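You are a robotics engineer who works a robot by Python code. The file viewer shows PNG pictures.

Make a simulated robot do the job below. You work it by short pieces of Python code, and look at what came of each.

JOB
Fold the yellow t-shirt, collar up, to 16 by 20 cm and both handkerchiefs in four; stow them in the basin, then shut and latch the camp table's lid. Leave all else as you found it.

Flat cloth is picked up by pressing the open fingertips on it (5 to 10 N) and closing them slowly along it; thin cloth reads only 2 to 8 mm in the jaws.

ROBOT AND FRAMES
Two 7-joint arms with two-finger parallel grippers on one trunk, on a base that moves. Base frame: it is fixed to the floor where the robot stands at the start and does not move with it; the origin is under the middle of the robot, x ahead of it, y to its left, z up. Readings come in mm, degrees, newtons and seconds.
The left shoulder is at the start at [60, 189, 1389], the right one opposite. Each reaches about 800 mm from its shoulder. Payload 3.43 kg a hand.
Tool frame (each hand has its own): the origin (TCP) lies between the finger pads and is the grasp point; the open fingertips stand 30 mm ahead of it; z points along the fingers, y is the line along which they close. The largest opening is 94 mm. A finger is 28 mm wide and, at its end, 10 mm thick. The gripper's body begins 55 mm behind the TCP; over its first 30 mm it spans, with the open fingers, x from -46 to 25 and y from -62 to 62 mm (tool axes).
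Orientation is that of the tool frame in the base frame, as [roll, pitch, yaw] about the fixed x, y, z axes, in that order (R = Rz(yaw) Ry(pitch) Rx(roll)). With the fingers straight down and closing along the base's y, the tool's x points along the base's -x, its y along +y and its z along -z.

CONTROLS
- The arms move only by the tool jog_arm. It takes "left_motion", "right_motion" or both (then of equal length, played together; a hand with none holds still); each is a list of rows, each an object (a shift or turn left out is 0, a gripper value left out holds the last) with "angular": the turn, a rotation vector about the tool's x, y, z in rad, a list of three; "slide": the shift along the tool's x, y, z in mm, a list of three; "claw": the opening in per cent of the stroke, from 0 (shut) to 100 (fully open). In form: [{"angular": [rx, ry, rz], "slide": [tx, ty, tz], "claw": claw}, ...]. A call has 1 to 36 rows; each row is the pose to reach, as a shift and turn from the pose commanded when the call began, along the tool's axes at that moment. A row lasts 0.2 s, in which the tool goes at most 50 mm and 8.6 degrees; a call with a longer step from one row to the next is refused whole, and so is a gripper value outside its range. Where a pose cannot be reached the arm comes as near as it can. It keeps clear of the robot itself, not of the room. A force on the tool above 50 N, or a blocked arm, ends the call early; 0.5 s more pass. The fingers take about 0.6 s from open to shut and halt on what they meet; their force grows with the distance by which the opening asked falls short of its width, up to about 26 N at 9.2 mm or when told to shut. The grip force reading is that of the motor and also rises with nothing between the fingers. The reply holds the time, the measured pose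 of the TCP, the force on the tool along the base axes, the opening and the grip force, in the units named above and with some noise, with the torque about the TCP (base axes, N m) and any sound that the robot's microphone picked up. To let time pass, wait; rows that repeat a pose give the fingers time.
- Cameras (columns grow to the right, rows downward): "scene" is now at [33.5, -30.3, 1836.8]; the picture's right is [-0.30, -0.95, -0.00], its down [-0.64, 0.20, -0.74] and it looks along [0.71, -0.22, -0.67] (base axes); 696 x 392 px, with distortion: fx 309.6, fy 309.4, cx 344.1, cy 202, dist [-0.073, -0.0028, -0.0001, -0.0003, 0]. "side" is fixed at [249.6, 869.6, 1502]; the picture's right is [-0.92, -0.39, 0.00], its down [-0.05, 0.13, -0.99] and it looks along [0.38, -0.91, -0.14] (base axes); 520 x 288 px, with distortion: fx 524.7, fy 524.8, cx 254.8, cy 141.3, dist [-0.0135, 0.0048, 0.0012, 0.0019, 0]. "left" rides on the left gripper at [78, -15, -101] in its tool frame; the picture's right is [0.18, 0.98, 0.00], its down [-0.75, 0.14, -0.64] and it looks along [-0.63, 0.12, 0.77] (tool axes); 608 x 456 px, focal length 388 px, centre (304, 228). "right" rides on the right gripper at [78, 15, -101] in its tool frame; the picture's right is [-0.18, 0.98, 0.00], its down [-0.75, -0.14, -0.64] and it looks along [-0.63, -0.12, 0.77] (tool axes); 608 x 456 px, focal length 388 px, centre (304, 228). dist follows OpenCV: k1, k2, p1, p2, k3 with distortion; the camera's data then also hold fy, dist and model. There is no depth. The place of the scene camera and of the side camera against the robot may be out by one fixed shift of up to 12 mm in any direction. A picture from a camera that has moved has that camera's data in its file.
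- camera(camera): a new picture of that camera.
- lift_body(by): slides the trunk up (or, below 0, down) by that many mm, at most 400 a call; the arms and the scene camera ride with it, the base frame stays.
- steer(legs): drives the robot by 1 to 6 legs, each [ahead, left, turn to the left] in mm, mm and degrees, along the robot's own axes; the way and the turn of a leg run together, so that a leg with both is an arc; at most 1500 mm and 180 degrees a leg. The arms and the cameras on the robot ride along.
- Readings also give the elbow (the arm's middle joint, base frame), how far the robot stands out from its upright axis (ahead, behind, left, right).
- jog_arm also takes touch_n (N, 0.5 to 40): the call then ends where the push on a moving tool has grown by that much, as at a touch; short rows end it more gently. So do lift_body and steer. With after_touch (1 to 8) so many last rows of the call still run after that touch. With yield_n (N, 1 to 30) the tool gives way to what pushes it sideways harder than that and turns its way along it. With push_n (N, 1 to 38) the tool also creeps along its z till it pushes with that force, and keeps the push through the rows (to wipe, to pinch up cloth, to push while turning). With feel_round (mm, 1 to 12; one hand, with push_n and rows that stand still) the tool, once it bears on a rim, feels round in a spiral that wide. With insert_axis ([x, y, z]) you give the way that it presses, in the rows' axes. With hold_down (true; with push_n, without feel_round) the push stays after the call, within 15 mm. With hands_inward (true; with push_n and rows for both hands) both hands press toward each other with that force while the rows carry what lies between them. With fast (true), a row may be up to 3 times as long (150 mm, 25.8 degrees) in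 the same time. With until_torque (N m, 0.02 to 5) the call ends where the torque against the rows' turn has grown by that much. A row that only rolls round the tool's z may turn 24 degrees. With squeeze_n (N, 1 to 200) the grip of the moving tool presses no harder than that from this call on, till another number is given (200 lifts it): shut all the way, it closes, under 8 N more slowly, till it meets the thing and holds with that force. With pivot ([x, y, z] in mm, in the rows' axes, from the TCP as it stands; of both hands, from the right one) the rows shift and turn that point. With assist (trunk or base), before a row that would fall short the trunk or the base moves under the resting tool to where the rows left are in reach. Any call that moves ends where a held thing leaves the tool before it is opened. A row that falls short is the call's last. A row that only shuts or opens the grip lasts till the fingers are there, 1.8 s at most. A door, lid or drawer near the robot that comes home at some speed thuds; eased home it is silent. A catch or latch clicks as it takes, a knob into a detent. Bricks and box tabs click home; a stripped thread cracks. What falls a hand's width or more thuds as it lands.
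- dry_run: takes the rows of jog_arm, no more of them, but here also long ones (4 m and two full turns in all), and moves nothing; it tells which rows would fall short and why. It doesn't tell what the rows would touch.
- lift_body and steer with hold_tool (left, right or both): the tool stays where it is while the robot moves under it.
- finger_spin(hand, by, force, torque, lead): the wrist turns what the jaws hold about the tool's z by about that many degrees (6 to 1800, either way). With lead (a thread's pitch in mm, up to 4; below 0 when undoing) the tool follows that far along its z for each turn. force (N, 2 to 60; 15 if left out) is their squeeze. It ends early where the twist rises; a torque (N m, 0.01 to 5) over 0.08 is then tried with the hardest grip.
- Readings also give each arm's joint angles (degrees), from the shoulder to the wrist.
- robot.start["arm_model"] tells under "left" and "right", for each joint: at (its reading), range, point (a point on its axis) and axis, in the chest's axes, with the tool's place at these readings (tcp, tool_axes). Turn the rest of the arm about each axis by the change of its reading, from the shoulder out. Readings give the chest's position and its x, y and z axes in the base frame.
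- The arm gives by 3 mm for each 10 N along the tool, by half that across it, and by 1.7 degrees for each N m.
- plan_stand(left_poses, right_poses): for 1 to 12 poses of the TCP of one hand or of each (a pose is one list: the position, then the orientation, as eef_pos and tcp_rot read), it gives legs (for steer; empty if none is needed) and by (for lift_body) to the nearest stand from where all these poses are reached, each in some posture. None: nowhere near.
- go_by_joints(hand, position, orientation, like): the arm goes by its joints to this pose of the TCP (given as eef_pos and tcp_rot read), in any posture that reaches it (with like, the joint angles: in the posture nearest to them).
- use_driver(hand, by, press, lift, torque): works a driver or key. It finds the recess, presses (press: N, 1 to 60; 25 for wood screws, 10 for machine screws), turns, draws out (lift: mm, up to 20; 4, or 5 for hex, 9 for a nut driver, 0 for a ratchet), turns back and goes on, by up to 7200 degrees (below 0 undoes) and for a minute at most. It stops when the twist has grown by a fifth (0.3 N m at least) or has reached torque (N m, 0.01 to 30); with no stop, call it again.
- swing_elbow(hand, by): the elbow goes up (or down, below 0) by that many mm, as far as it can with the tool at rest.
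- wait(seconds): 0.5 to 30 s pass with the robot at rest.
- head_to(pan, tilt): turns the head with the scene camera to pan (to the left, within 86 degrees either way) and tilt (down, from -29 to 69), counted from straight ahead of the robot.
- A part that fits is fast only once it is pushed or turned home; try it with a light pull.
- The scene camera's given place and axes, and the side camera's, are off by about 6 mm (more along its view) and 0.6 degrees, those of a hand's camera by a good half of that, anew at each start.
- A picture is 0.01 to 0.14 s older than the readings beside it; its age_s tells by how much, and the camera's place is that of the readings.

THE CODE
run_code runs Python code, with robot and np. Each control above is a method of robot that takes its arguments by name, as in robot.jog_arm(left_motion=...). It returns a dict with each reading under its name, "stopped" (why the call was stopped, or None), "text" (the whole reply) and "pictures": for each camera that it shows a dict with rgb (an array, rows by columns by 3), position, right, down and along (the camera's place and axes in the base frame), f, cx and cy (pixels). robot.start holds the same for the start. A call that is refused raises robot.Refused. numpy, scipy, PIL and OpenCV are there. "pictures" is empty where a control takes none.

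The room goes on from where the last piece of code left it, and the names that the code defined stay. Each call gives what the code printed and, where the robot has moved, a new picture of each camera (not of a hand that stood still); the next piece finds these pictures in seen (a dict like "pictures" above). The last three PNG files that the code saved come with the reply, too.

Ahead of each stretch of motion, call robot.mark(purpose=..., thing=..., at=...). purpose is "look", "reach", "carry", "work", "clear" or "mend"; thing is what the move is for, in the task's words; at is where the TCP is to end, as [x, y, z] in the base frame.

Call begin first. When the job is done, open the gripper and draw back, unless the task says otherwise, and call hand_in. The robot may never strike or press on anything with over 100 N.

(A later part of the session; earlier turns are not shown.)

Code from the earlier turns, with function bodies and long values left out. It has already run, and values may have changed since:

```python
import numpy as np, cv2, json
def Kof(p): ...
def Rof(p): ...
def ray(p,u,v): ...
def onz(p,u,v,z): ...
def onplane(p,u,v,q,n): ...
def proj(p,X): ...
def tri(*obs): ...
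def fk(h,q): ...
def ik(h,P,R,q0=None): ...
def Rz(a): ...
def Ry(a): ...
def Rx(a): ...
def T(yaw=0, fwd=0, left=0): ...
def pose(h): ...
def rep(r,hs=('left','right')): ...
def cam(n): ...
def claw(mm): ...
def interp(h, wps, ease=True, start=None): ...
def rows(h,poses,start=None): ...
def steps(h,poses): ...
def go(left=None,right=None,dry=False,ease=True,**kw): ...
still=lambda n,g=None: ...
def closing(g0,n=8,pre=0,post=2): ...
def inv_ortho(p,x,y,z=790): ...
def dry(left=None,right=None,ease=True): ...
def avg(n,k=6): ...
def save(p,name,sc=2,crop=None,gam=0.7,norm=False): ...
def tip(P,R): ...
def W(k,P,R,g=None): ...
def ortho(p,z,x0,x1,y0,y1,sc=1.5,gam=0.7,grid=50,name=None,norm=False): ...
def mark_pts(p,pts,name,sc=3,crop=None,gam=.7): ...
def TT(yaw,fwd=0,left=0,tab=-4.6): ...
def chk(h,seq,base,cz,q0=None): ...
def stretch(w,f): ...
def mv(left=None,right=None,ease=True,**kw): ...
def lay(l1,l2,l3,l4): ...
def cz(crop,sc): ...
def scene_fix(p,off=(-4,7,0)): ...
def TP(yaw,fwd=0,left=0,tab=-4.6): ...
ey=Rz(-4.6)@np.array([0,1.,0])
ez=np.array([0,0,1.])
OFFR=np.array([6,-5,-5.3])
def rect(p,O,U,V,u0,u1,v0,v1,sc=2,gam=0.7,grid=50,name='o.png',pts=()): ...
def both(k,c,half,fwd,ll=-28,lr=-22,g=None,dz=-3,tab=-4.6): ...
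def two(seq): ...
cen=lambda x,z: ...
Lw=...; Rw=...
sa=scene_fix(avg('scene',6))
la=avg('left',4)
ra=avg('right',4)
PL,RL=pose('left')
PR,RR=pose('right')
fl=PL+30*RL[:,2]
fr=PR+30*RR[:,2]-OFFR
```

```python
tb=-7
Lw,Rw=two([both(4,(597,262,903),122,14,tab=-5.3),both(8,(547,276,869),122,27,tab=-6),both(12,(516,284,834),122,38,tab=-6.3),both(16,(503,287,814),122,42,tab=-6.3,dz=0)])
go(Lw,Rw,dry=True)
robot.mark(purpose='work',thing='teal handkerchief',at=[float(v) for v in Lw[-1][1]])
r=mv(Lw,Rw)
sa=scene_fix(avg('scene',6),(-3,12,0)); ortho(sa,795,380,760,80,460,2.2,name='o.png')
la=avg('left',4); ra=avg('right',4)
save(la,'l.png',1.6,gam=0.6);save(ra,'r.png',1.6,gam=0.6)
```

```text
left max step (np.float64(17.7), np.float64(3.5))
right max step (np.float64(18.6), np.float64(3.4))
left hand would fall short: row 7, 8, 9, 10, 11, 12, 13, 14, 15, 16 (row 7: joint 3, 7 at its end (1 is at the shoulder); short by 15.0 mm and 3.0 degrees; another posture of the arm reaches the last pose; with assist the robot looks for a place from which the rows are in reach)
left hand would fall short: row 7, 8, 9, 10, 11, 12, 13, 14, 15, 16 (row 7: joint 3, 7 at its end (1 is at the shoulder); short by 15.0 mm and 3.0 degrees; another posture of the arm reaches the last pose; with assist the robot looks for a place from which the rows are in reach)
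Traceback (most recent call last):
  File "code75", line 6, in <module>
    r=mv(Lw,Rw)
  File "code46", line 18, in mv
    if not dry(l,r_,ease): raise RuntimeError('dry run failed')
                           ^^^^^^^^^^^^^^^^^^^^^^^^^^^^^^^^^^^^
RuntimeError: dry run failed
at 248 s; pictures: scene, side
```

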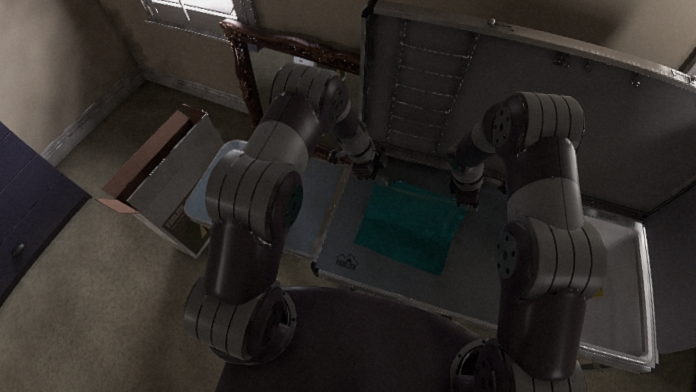

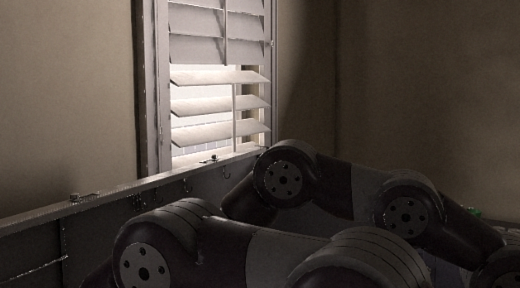

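```python
for h in ('left','right'):
    print(h,[j['range'] for j in robot.start['arm_model'][h]['joints']] if 'joints' in robot.start['arm_model'][h] else robot.start['arm_model'][h])
for czz in (1230,1130,1050,980):
    for h,w in(('left',Lw),('right',Rw)):
        print(czz,h,chk(h,[pose(h)]+[(a[1],a[2]) for a in w],(142,332.5),czz))
for fw,ll in[(20,-28),(28,-28),(42,-10),(42,0),(30,-15),(42,-45)]:
    L2,R2=two([both(4,(597,262,903),122,fw*0.3,(ll*2-28)/3,tab=-5.3),both(8,(547,276,869),122,fw*0.6,ll,tab=-6),both(12,(516,284,834),122,fw*0.9,ll,tab=-6.3),both(16,(503,287,814),122,fw,ll,tab=-6.3,dz=0)])
    print(fw,ll,dry(L2,R2))
```

```text
left {'at': [-25.15, 13.15, -12.67, 124.85, 0.48, 55.02, 24.88], 'range': [[-129.0, 129.0], [-18.0, 155.0], [-26.0, 95.0], [2.0, 147.0], [-164.0, 164.0], [-115.0, 55.0], [-172.0, 172.0]], 'point': [[59.0, 189.5, -99.7], [59.0, 189.6, 0.3], [91.5, 174.3, 155.0], [124.0, 159.1, 313.5], [206.1, 120.5, 291.8], [342.0, 56.7, 185.6], [341.5, 56.4, 115.6]], 'axis': [[-0.0007, 0.0005, 1.0], [0.425, 0.9052, -0.0002], [0.425, 0.9052, -0.0002], [0.425, 0.9052, -0.0002], [-0.7389, 0.347, 0.5776], [0.4206, 0.9072, -0.007], [0.0077, 0.0042, 1.0]], 'slides': [False, False, False, False, False, False, False], 'tcp': [340.4, 55.9, -19.4], 'tool_axes': [[-1.0, -0.0002, 0.0077], [-0.0002, 1.0, -0.0042], [-0.0077, -0.0042, -1.0]]}
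right {'at': [20.61, -2.03, 13.6, 127.64, -0.38, 41.15, -20.03], 'range': [[-129.0, 129.0], [-18.0, 155.0], [-26.0, 95.0], [2.0, 147.0], [-164.0, 164.0], [-115.0, 55.0], [-172.0, 172.0]], 'point': [[59.0, -188.1, -99.5], [59.0, -188.1, 0.5], [53.6, -186.0, 159.2], [115.1, -209.1, 307.8], [192.6, -238.3, 265.0], [305.2, -280.6, 125.9], [304.7, -280.8, 55.9]], 'axis': [[0.0007, -0.0005, -1.0], [0.3519, 0.936, -0.0002], [0.3519, 0.936, -0.0002], [0.3519, 0.936, -0.0002], [0.612, -0.2303, -0.7566], [0.3472, 0.9378, -0.0046], [-0.0068, -0.0024, -1.0]], 'slides': [False, False, False, False, False, False, False], 'tcp': [303.8, -281.1, -79.1], 'tool_axes': [[-1.0, 0.005, 0.0068], [0.005, 1.0, -0.0025], [-0.0068, -0.0024, -1.0]]}
1230 left [(0, 0, 36, 52, -136), (0, 0, 29, 78, -168), (23, 7, 29, 78, -172), (63, 18, 29, 75, -172), (81, 22, 31, 74, -172)]
1230 right [(0, 0, 34, -44, -36), (0, 0, 26, -76, 4), (0, 0, 34, -107, 50), (0, 0, 45, -115, 73), (0, 0, 50, -114, 80)]
1130 left [(0, 0, 43, 43, -125), (0, 0, 32, 65, -153), (5, 1, 30, 79, -172), (47, 13, 28, 77, -172), (65, 18, 26, 77, -172)]
1130 right [(0, 0, 42, -35, -47), (0, 0, 30, -60, -14), (0, 0, 32, -95, 36), (0, 0, 43, -109, 65), (0, 0, 48, -110, 73)]
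1050 left [(0, 0, 51, 37, -115), (0, 0, 37, 52, -137), (0, 0, 31, 79, -172), (39, 11, 31, 76, -172), (58, 14, 33, 75, -172)]
1050 right [(0, 0, 51, -30, -55), (0, 0, 37, -45, -31), (0, 0, 32, -80, 18), (0, 0, 41, -99, 52), (0, 0, 46, -102, 63)]
980 left [(6, 2, 55, 34, -110), (0, 0, 43, 44, -128), (0, 0, 31, 79, -172), (28, 8, 30, 77, -172), (44, 13, 30, 76, -172)]
980 right [(11, 3, 55, -27, -60), (0, 0, 46, -36, -43), (0, 0, 35, -68, 3), (0, 0, 41, -95, 46), (0, 0, 45, -101, 60)]
left hand would fall short: row 11, 12, 13, 14, 15, 16 (row 11: joint 3, 7 at its end (1 is at the shoulder); short by 13.0 mm and 2.0 degrees; another posture of the arm reaches the last pose; with assist the robot looks for a place from which the rows are in reach)
20 -28 False
left hand would fall short: row 9, 10, 11, 12, 13, 14, 15, 16 (row 9: joint 3, 7 at its end (1 is at the shoulder); short by 11.0 mm and 2.0 degrees; another posture of the arm reaches the last pose; with assist the robot looks for a place from which the rows are in reach)
28 -28 False
left hand would fall short: row 8, 9, 10, 11, 12, 13, 14, 15, 16 (row 8: joint 3, 7 at its end (1 is at the shoulder); short by 18.0 mm and 4.0 degrees; another posture of the arm reaches the last pose; with assist the robot looks for a place from which the rows are in reach)
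42 -10 False
42 0 True
left hand would fall short: row 9, 10, 11, 12, 13, 14, 15, 16 (row 9: joint 3, 7 at its end (1 is at the shoulder); short by 9.0 mm and 2.0 degrees; another posture of the arm reaches the last pose; with assist the robot looks for a place from which the rows are in reach)
30 -15 False
left hand would fall short: row 7, 8, 9, 10, 11, 12, 13, 14, 15, 16 (row 7: joint 3, 7 at its end (1 is at the shoulder); short by 10.0 mm and 2.0 degrees; another posture of the arm reaches the last pose; with assist the robot looks for a place from which the rows are in reach)
42 -45 False
at 248 s; pictures: scene, side
```

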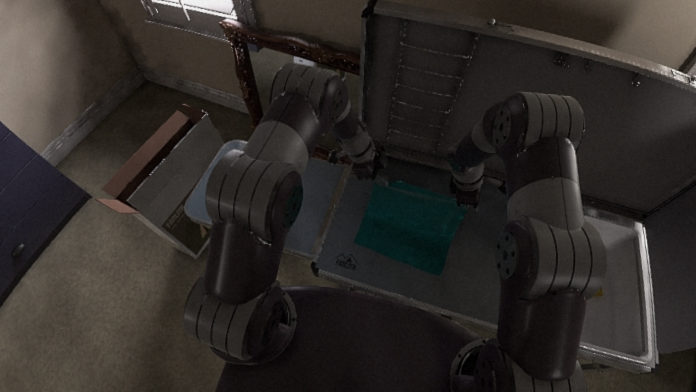

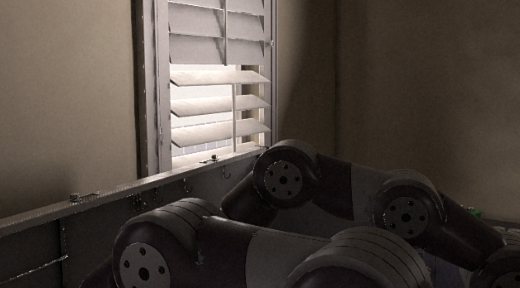

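```python
ok=False
for l1,l2,l3,l4 in [(-10,0,-8,-22),(-8,0,0,-18),(-10,0,0,-10),(-18,0,0,0)]:
    Lw,Rw=two([both(4,(597,262,903),122.5,13,l1,tab=-5.3),both(8,(547,276,869),123,26,l2,tab=-6),both(12,(516,284,834),122.5,38,l3,tab=-6.3),both(16,(503,287,814),122,42,l4,tab=-6.3,dz=0)])
    ok=dry(Lw,Rw); print(l1,l2,l3,l4,ok)
    if ok: break
if ok:
    robot.mark(purpose='work',thing='teal handkerchief',at=[float(v) for v in Lw[-1][1]])
    r=mv(Lw,Rw)
    sa=scene_fix(avg('scene',6),(-3,12,0)); ortho(sa,795,380,760,80,460,2.2,name='o.png')
    la=avg('left',4); ra=avg('right',4)
    save(la,'l.png',1.6,gam=0.6);save(ra,'r.png',1.6,gam=0.6)
```

```text
-10 0 -8 -22 True
t 252.0 stopped None base [141.3, 335.6, -0.3] chestz 1229.6
  left [499.9, 420.9, 833.8] [135.9, 15.9, 68.9] F [0.1, 0.3, -0.1] gap 1.9 15.4 q [-3.4, 34.9, 86.7, 71.7, -27.9, -57.8, -76.3]
  right [477.9, 173.7, 828.1] [-135.6, -15.9, -111.2] F [0.7, 0.3, 0.3] gap 1.9 13.3 q [-37.4, 48.1, 66.8, 82.9, -119.8, 53.7, 89.3]
  >> left joints allow a turn about the tool's z of: [90.0, -250.0]
  >> right joints allow a turn about the tool's z of: [90.0, -260.0]
at 252 s; pictures: scene, right, left, side, o.png, l.png, r.png
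```

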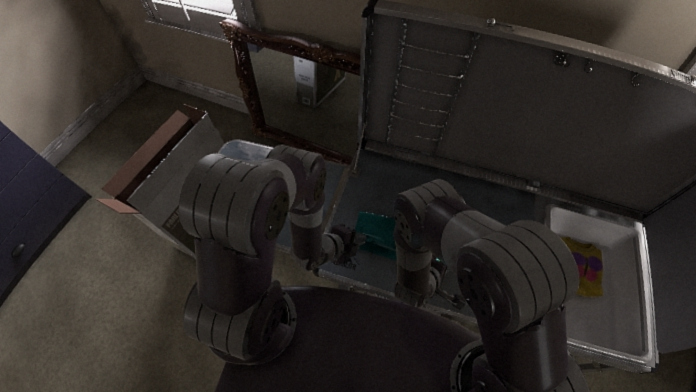

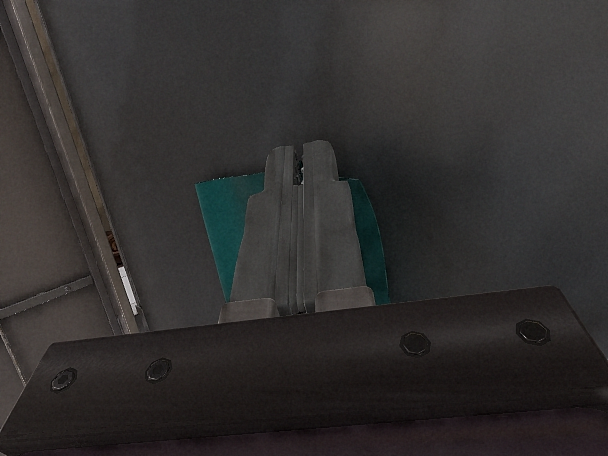

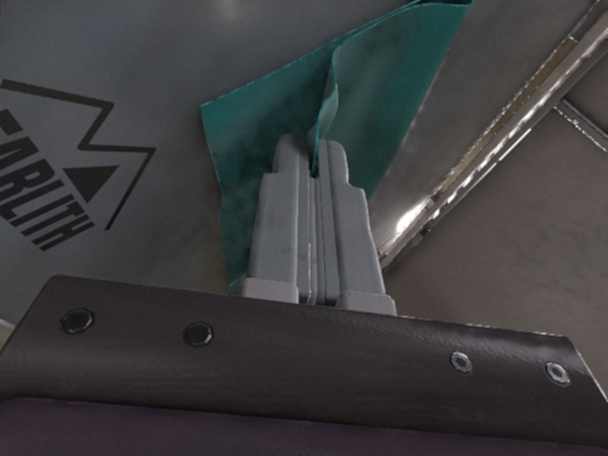

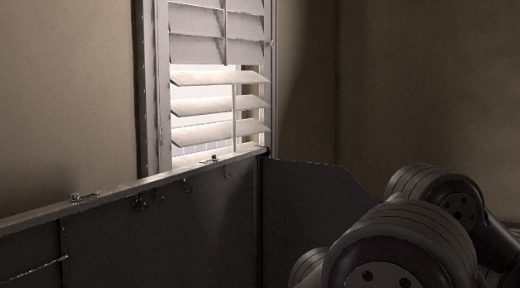

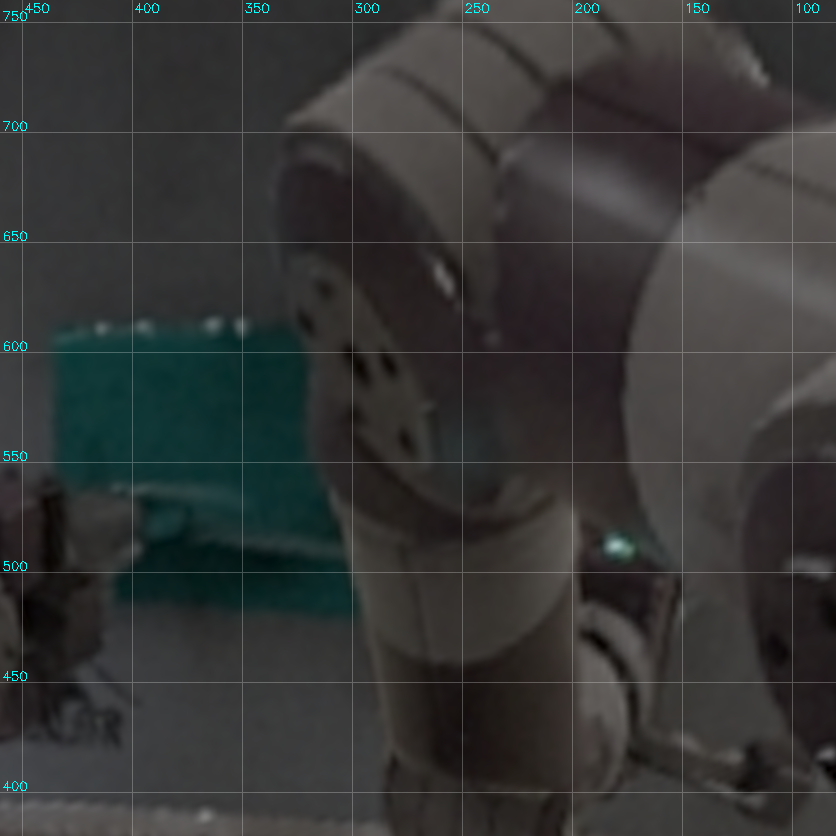

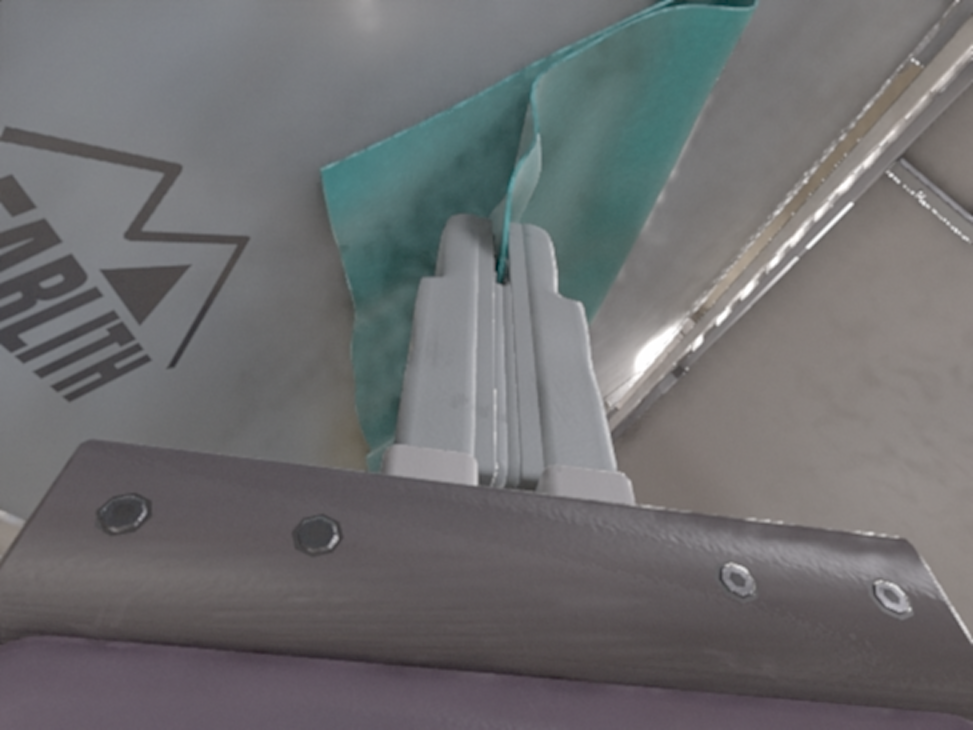

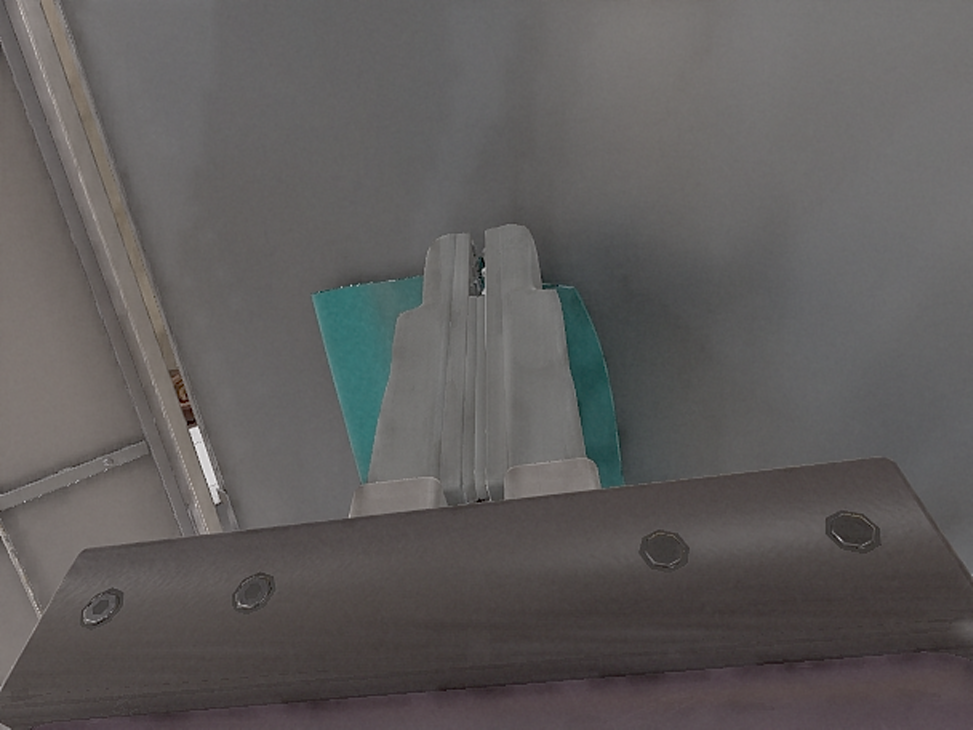

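```python
print('D',onz(la,202,105,793.5),'edge',onz(la,221,200,793.5),onz(la,229,283,793.5),'side',onz(la,330,42,793.5),onz(la,420,2,794),'fold',onz(la,471,3,797),onz(la,372,198,797))
print('C',onz(ra,358,180,788.2)-OFFR,onz(ra,380,240,788.2)-OFFR,onz(ra,388,302,788.2)-OFFR,'fold',onz(ra,195,184,792)-OFFR,onz(ra,224,300,792)-OFFR)
PL,RL=pose('left');PR,RR=pose('right')
fl=PL+30*RL[:,2]; fr=PR+30*RR[:,2]-OFFR; print(fl,fr)
# corner inside the left jaws: on the jaws' mid plane
print('A in jaws',RL.T@(onplane(la,313,176,PL,RL[:,1])-fl), 'edge pts',[np.round(onplane(la,u,v,PL,RL[:,1]),0) for u,v in[(313,176),(318,120),(335,85),(333,55)]])
save(la,'l.png',5,crop=(190,0,400,200),gam=0.6);save(ra,'r.png',5,crop=(190,120,400,300),gam=0.55)
```

```text
D [489.4 443.  793.5] edge [488.5 384.1 793.5] [480.6 271.4 793.5] side [539.3 443.1 793.5] [583.5 441.7 794. ] fold [617.8 430.5 797. ] [617.9 255.9 797. ]
C [480.4 176.5 793.5] [475.8 202.6 793.5] [478.7 231.7 793.5] fold [615.3 166.3 797.3] [627.3 253.  797.3]
[517.3 407.9 813.1] [489.3 165.6 812.8]
A in jaws [ 14.  -0. -26.] edge pts [array([507., 432., 827.]), array([522., 432., 811.]), array([517., 459., 820.]), array([528., 453., 806.])]
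at 252 s; pictures: l.png, r.png
```

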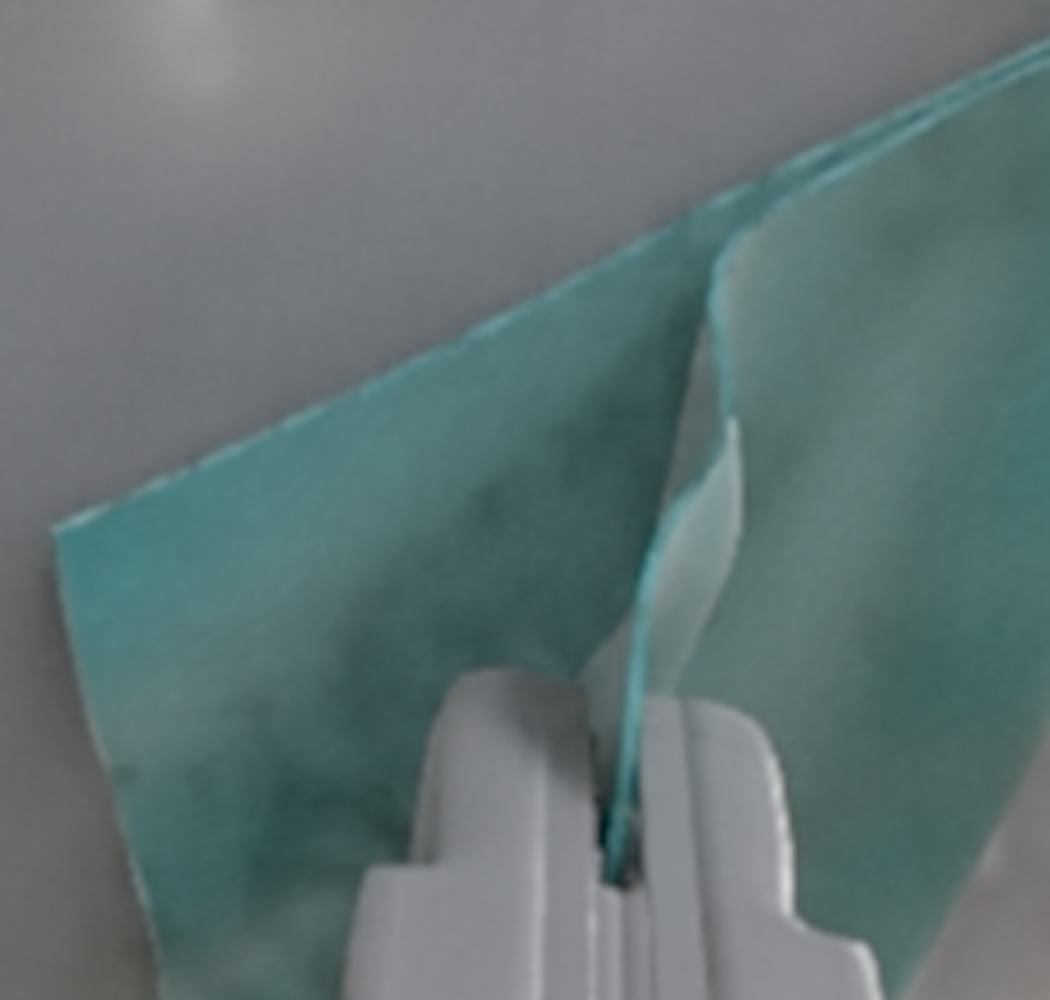

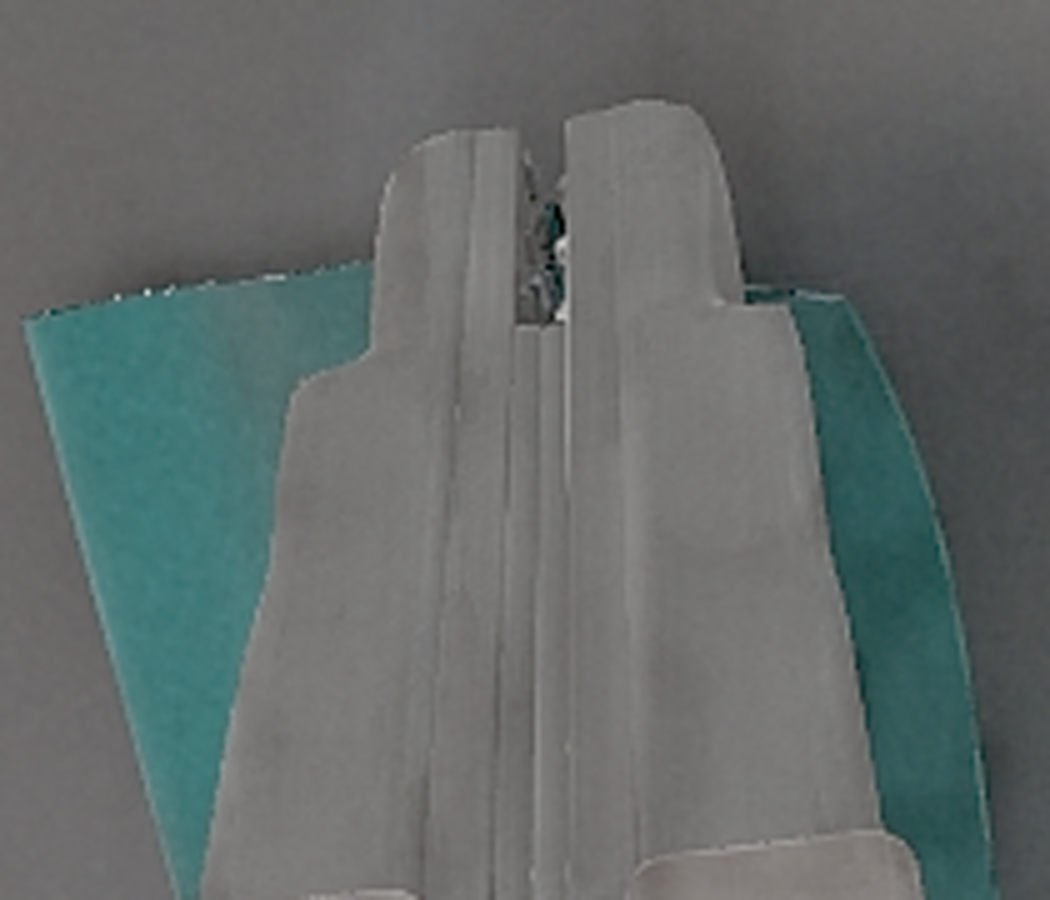

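```python
for fw,lr in[(42,-22),(40,-20),(38,-18),(36,-16)]:
    Lw,Rw=two([both(4,(524,294,842),122,fw-3,-22,lr,tab=-4.5,dz=0),both(9,(506,297,812),122,fw,-22,lr,tab=-3.2,dz=0)])
    ok=dry(Lw,Rw); print(fw,ok)
    if ok: break
robot.mark(purpose='work',thing='teal handkerchief',at=[float(v) for v in Lw[-1][1]])
r=mv(Lw,Rw)
la=avg('left',4); ra=avg('right',4)
PL,RL=pose('left');PR,RR=pose('right')
fl=PL+30*RL[:,2]; fr=PR+30*RR[:,2]-OFFR; print(fl,fr)
ortho(la,794,440,660,330,500,3,name='l.png'); ortho(ra,789,440,660,120,290,3,name='r.png');
```

```text
42 True
t 254.3 stopped None base [141.3, 335.6, -0.3] chestz 1233.6
  left [495.2, 430.8, 832.4] [135.9, 16.3, 71.7] F [0.1, 0.4, 0.1] gap 1.9 15.3 q [-2.0, 38.1, 84.5, 73.7, -26.3, -60.8, -77.2]
  right [487.9, 182.0, 827.3] [-135.8, -16.3, -108.5] F [0.5, 0.3, 0.3] gap 1.9 13.3 q [-37.0, 48.9, 66.7, 80.6, -121.1, 53.5, 86.6]
  >> left joints allow a turn about the tool's z of: [90.0, -250.0]
  >> right joints allow a turn about the tool's z of: [100.0, -260.0]
[513.1 418.5 811.7] [499.8 174.6 812. ]
at 254 s; pictures: scene, right, left, side, l.png, r.png
```

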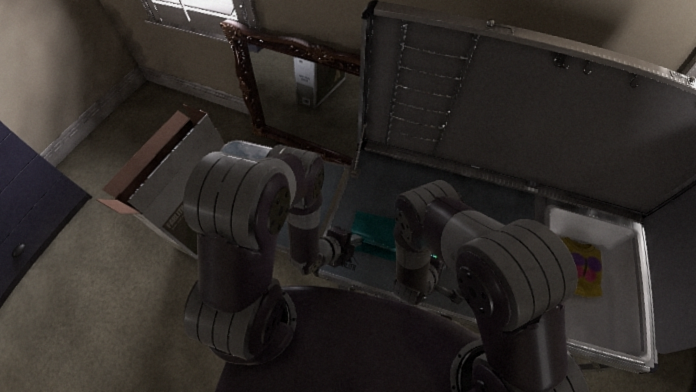

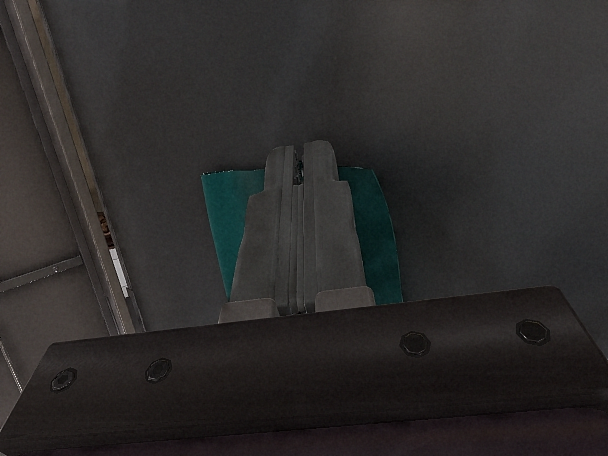

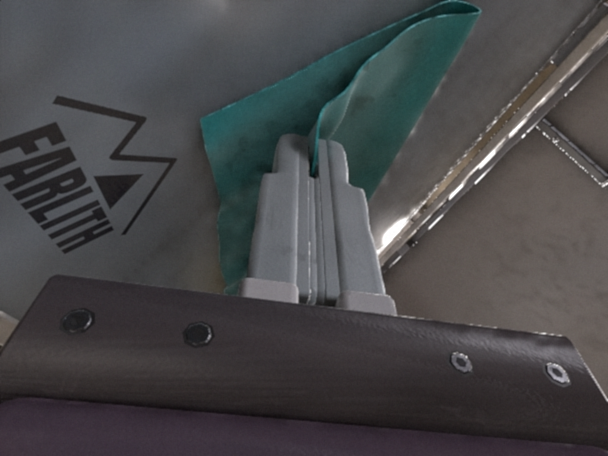

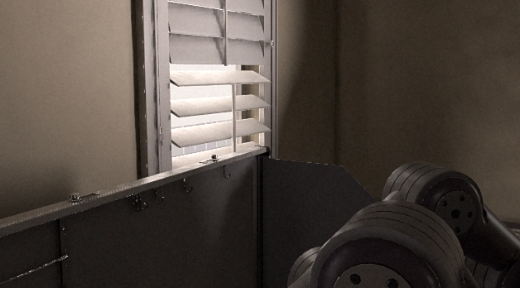

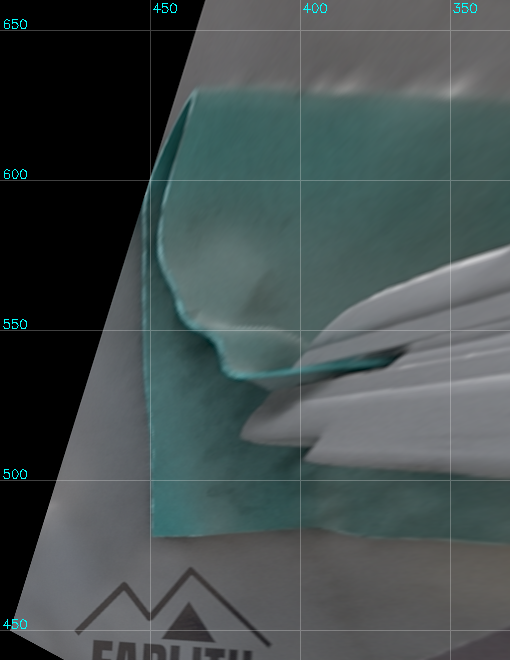

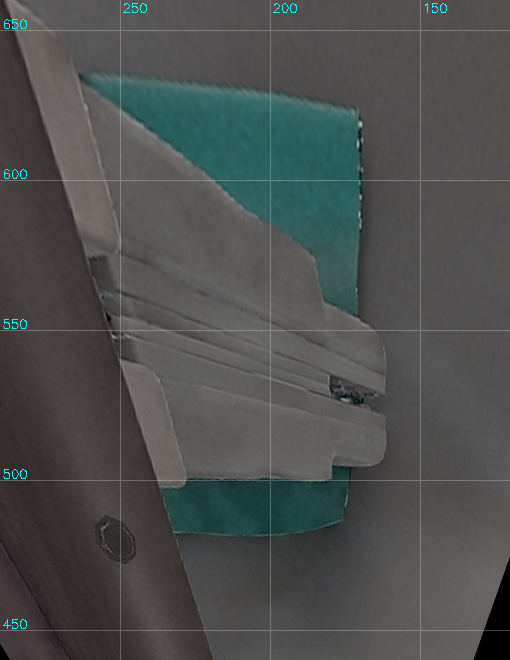

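```python
PL,RL=pose('left');PR,RR=pose('right')
fl=PL+30*RL[:,2]; fr=PR+30*RR[:,2]
fl2=fl+[-7,3,0]; fr2=fr+[-1,0,0]
Lw=[W(2,fl2,RL,0),W(5,fl2+[-2,0,4],RL,15),W(9,fl2+[-30,4,24],RL,15),W(13,[455,470,900],T(-75,35,-10),20),W(24,[480,590,980],T(-20,12,12),30)]
Rw=[W(2,fr2,RR,0),W(5,fr2+[-2,0,4],RR,15),W(9,fr2+[-30,0,24],RR,15),W(13,[470,190,900],T(75,28,-18),25),W(18,[515,250,925],T(40,12,-12),40),W(24,[556,308,890],T(-2,0,0),40)]
print(dry(Lw,Rw))
```

```text
left step too long (np.float64(23.7), np.float64(9.9))
right step too long (np.float64(23.0), np.float64(10.3))
left hand would fall short: row 11, 12, 13, 14, 15, 16, 17, 18, 19, 20, 21, 22, 23, 24 (row 11: the arm would meet the robot's body; short by 19.0 mm and 7.0 degrees; another posture of the arm reaches the last pose; with assist the robot looks for a place from which the rows are in reach)
False
at 254 s; pictures: scene, side
```

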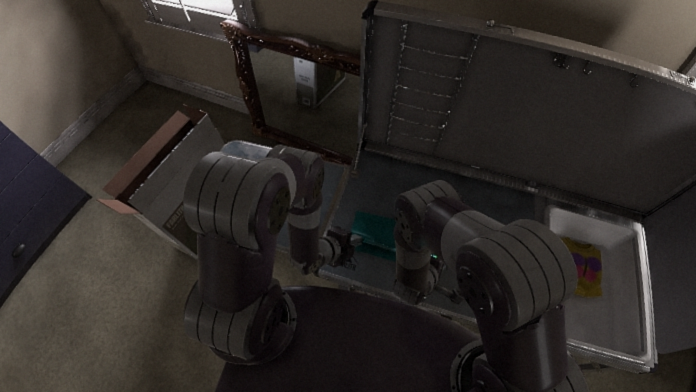

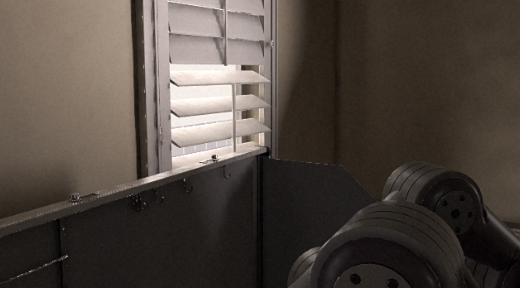

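```python
Rw=[W(2,fr2,RR,0),W(5,fr2+[-2,0,4],RR,15),W(9,fr2+[-28,0,23],RR,15),W(13,[475,190,900],T(75,28,-18),25),W(19,[520,250,925],T(40,12,-12),40),W(26,[556,308,890],T(-2,0,0),40)]
ok=False
for mid,end in [(([490,470,895],TP(-90,34,-18)),([540,600,980],T(-30,14,8))),(([500,480,900],TP(-90,30,-10)),([560,600,980],T(-30,14,0))),(([500,480,900],TP(-90,30,-10)),([560,600,980],T(-60,14,0)))]:
    Lw=[W(2,fl2,RL,0),W(5,fl2+[-2,0,4],RL,15),W(9,fl2+[-24,6,22],RL,15),W(14,*mid,20),W(26,*end,30)]
    ok=dry(Lw,Rw)
    if ok: break
print(ok)
if ok:
    robot.mark(purpose='clear',thing='teal handkerchief',at=[float(v) for v in Rw[-1][1]])
    r=mv(Lw,Rw)
    sa=scene_fix(avg('scene',6),(-3,12,0)); ortho(sa,796,420,700,130,500,2.6,name='o.png')
    ra=avg('right',4); ortho(ra,791,420,700,130,500,2.6,name='r.png')
```

```text
left step too long (np.float64(18.0), np.float64(8.7))
right step too long (np.float64(23.5), np.float64(8.8))
right step too long (np.float64(23.5), np.float64(8.8))
right step too long (np.float64(23.5), np.float64(8.8))
False
at 254 s; pictures: scene, side
```

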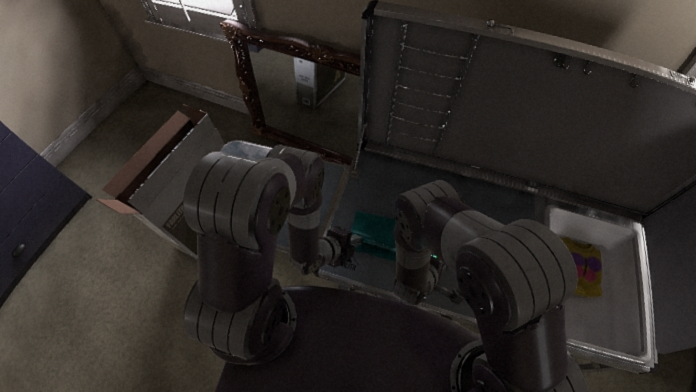

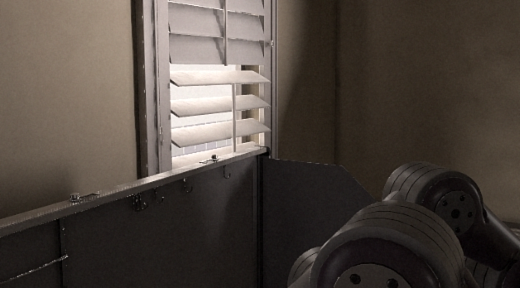

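```python
Lw=[W(2,fl2,RL,0),W(5,fl2+[-2,0,4],RL,15),W(9,fl2+[-24,6,22],RL,15),W(14,[490,470,895],TP(-90,34,-18),20),W(26,[540,600,980],T(-30,14,8),30)]
robot.mark(purpose='clear',thing='teal handkerchief',at=[float(v) for v in Rw[-1][1]])
r=mv(Lw,Rw)
sa=scene_fix(avg('scene',6),(-3,12,0)); ortho(sa,796,420,700,130,500,2.6,name='o.png')
ra=avg('right',4); ortho(ra,791,420,700,130,500,2.6,name='r.png');
```

```text
t 261.2 stopped None base [141.3, 335.6, -0.3] chestz 1233.6
  left [532.8, 596.9, 1009.4] [166.1, 8.2, 147.7] F [0.2, 0.3, 0.1] gap 29.8 0.1 q [10.1, 23.9, 20.9, 124.9, 43.9, -7.1, -85.5]
  right [555.5, 308.4, 920.1] [-179.9, -0.1, 178.3] F [0.0, -0.4, 0.1] gap 39.7 0.0 q [-25.1, 55.2, 3.5, 105.7, -0.1, 15.7, 26.8]
  >> left joints allow a turn about the tool's z of: [90.0, -360.0]
  >> right joints allow a turn about the tool's z of: [140.0, -200.0]
at 261 s; pictures: scene, right, left, side, o.png, r.png
```

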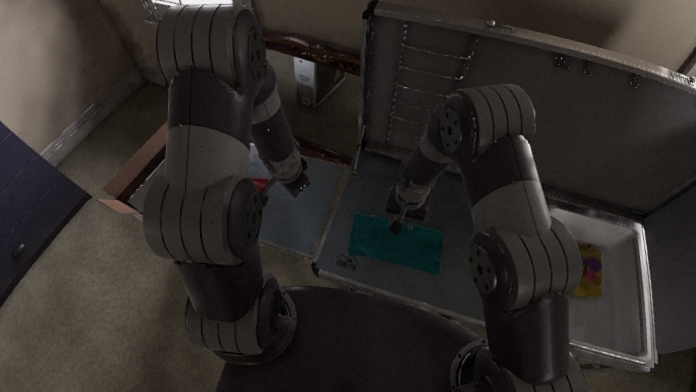

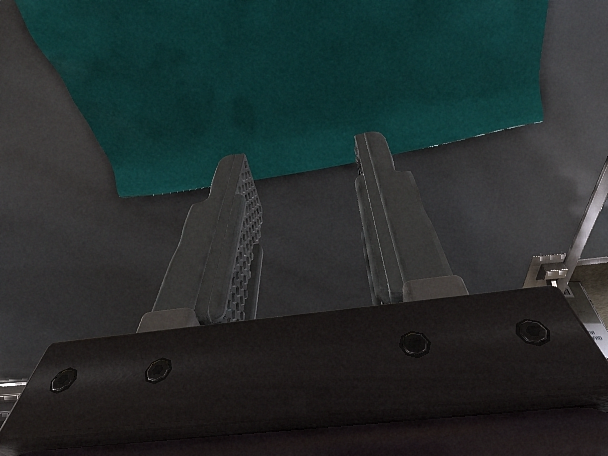

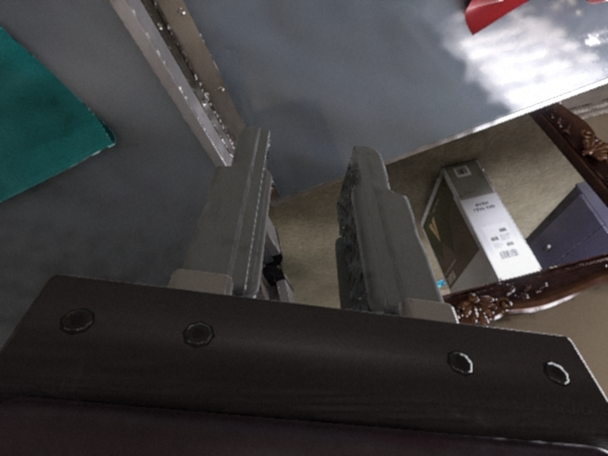

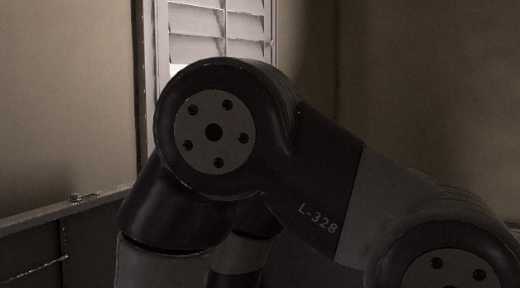

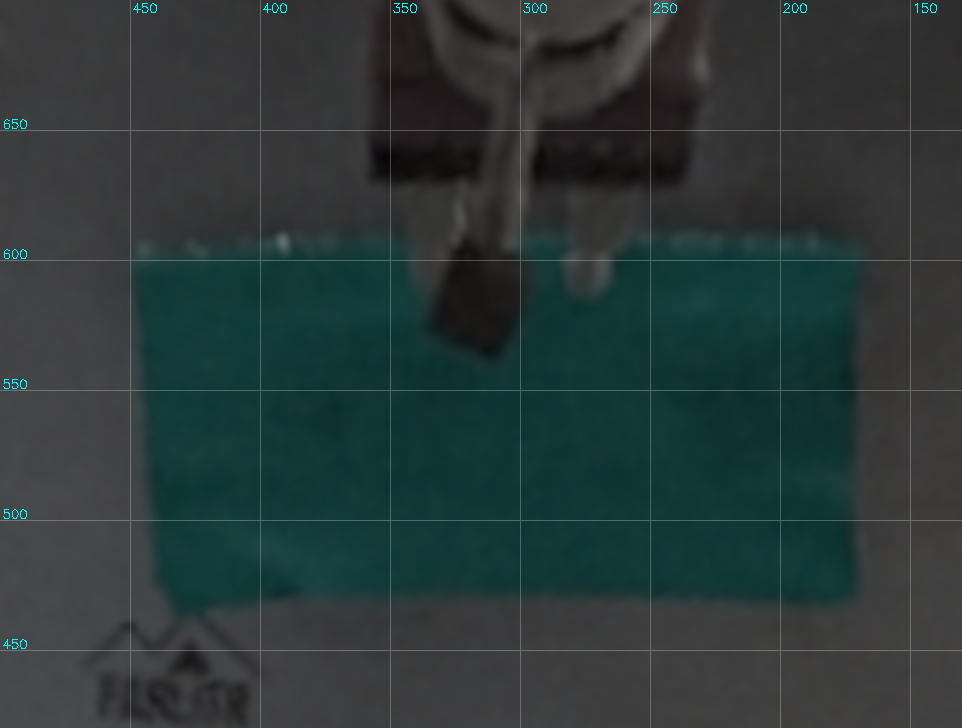

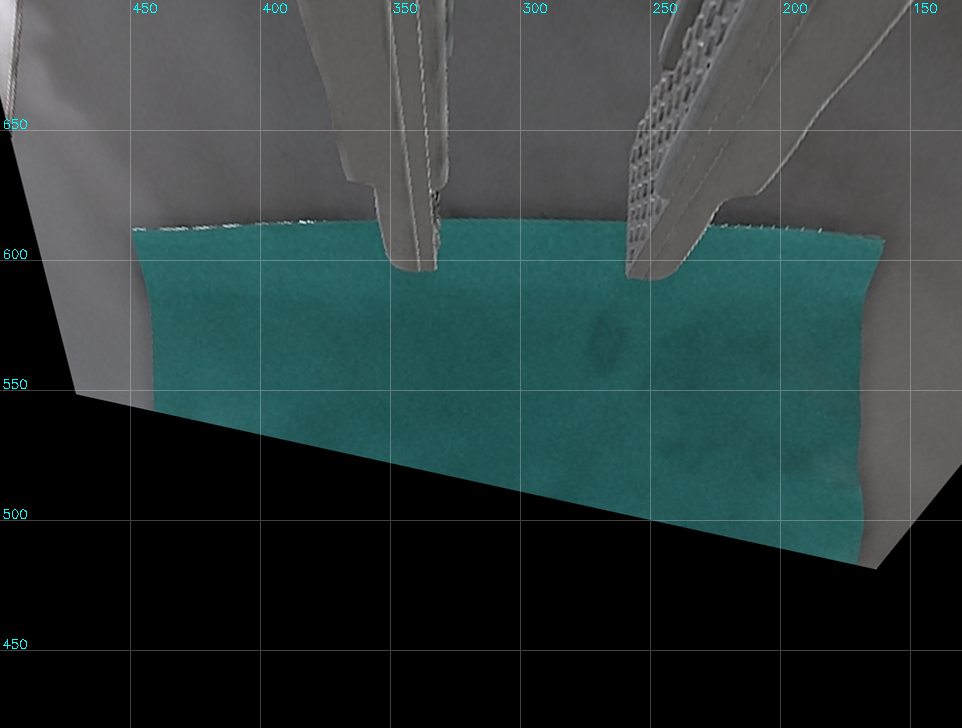

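```python
robot.mark(purpose='reach',thing='teal handkerchief',at=[547,307,819])
r=mv(None,[(6,np.array([547,307,824.]),T(0,0,0),40)])
r=rep(robot.jog_arm(right_motion=closing(40,8,3,3),push_n=7,squeeze_n=20),['right'])
ra=avg('right',3); save(ra,'r.png',1.6,gam=0.6)
sa=scene_fix(avg('scene',6),(-3,12,0)); ortho(sa,796,420,700,130,500,2.6,name='o.png');
```

```text
t 262.8 stopped None base [141.3, 335.6, -0.3] chestz 1233.3
  right [546.7, 306.8, 823.9] [-179.9, 0.2, 179.8] F [0.0, -0.2, -0.2] gap 39.7 0.0 q [-25.6, 69.3, 7.2, 96.0, -1.6, 7.4, 27.2]
  >> right joints allow a turn about the tool's z of: [150.0, -200.0]
t 267.0 stopped None base [141.3, 335.6, -0.3] chestz 1233.5
  right [547.2, 306.8, 816.4] [-179.8, 0.1, 179.7] F [-0.1, -1.7, 8.5] gap 1.9 25.4 q [-25.5, 70.8, 7.0, 94.7, -1.4, 7.4, 27.0]
  >> right joints allow a turn about the tool's z of: [150.0, -200.0]
at 267 s; pictures: scene, right, side, r.png, o.png
```

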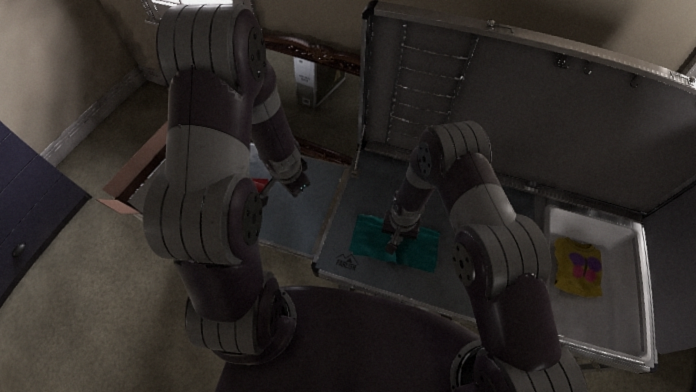

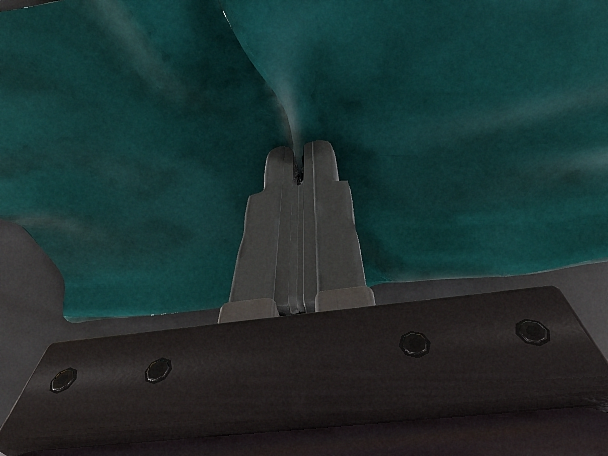

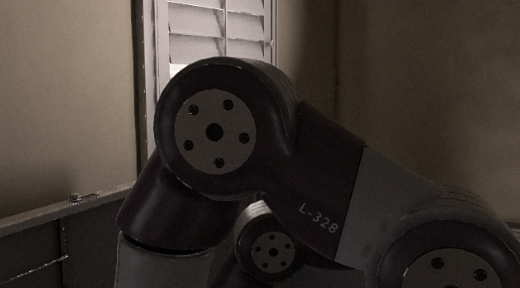

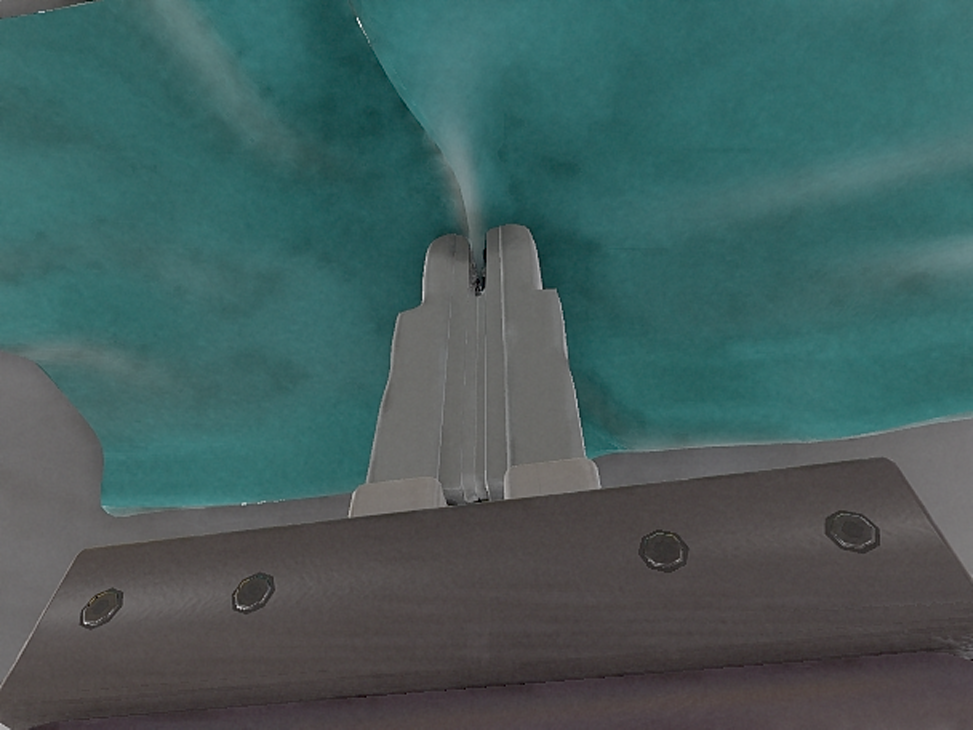

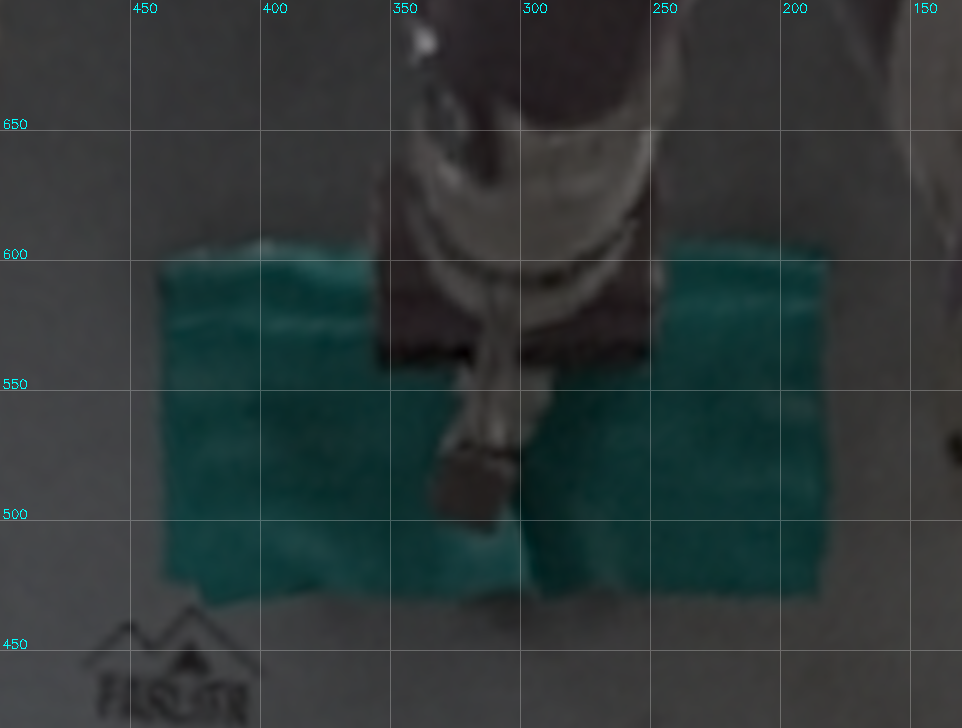

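```python
robot.mark(purpose='work',thing='teal handkerchief',at=[547,307,885])
r=mv(None,[(7,np.array([547,307,885.]),T(0,0,0),0)])
ra=avg('right',3); save(ra,'r.png',1.6,gam=0.6)
sa=scene_fix(avg('scene',6),(-3,12,0)); save(sa,'s.png',7,crop=(335,185,465,290),gam=0.55)
```

```text
t 268.7 stopped None base [141.3, 335.6, -0.3] chestz 1233.5
  right [546.6, 306.6, 882.4] [179.6, 0.1, -179.8] F [0.1, -0.1, -0.1] gap 1.9 26.1 q [-25.3, 59.2, 6.9, 103.1, 1.7, 10.4, 23.2]
  >> right joints allow a turn about the tool's z of: [150.0, -190.0]
at 269 s; pictures: scene, right, side, r.png, s.png
```

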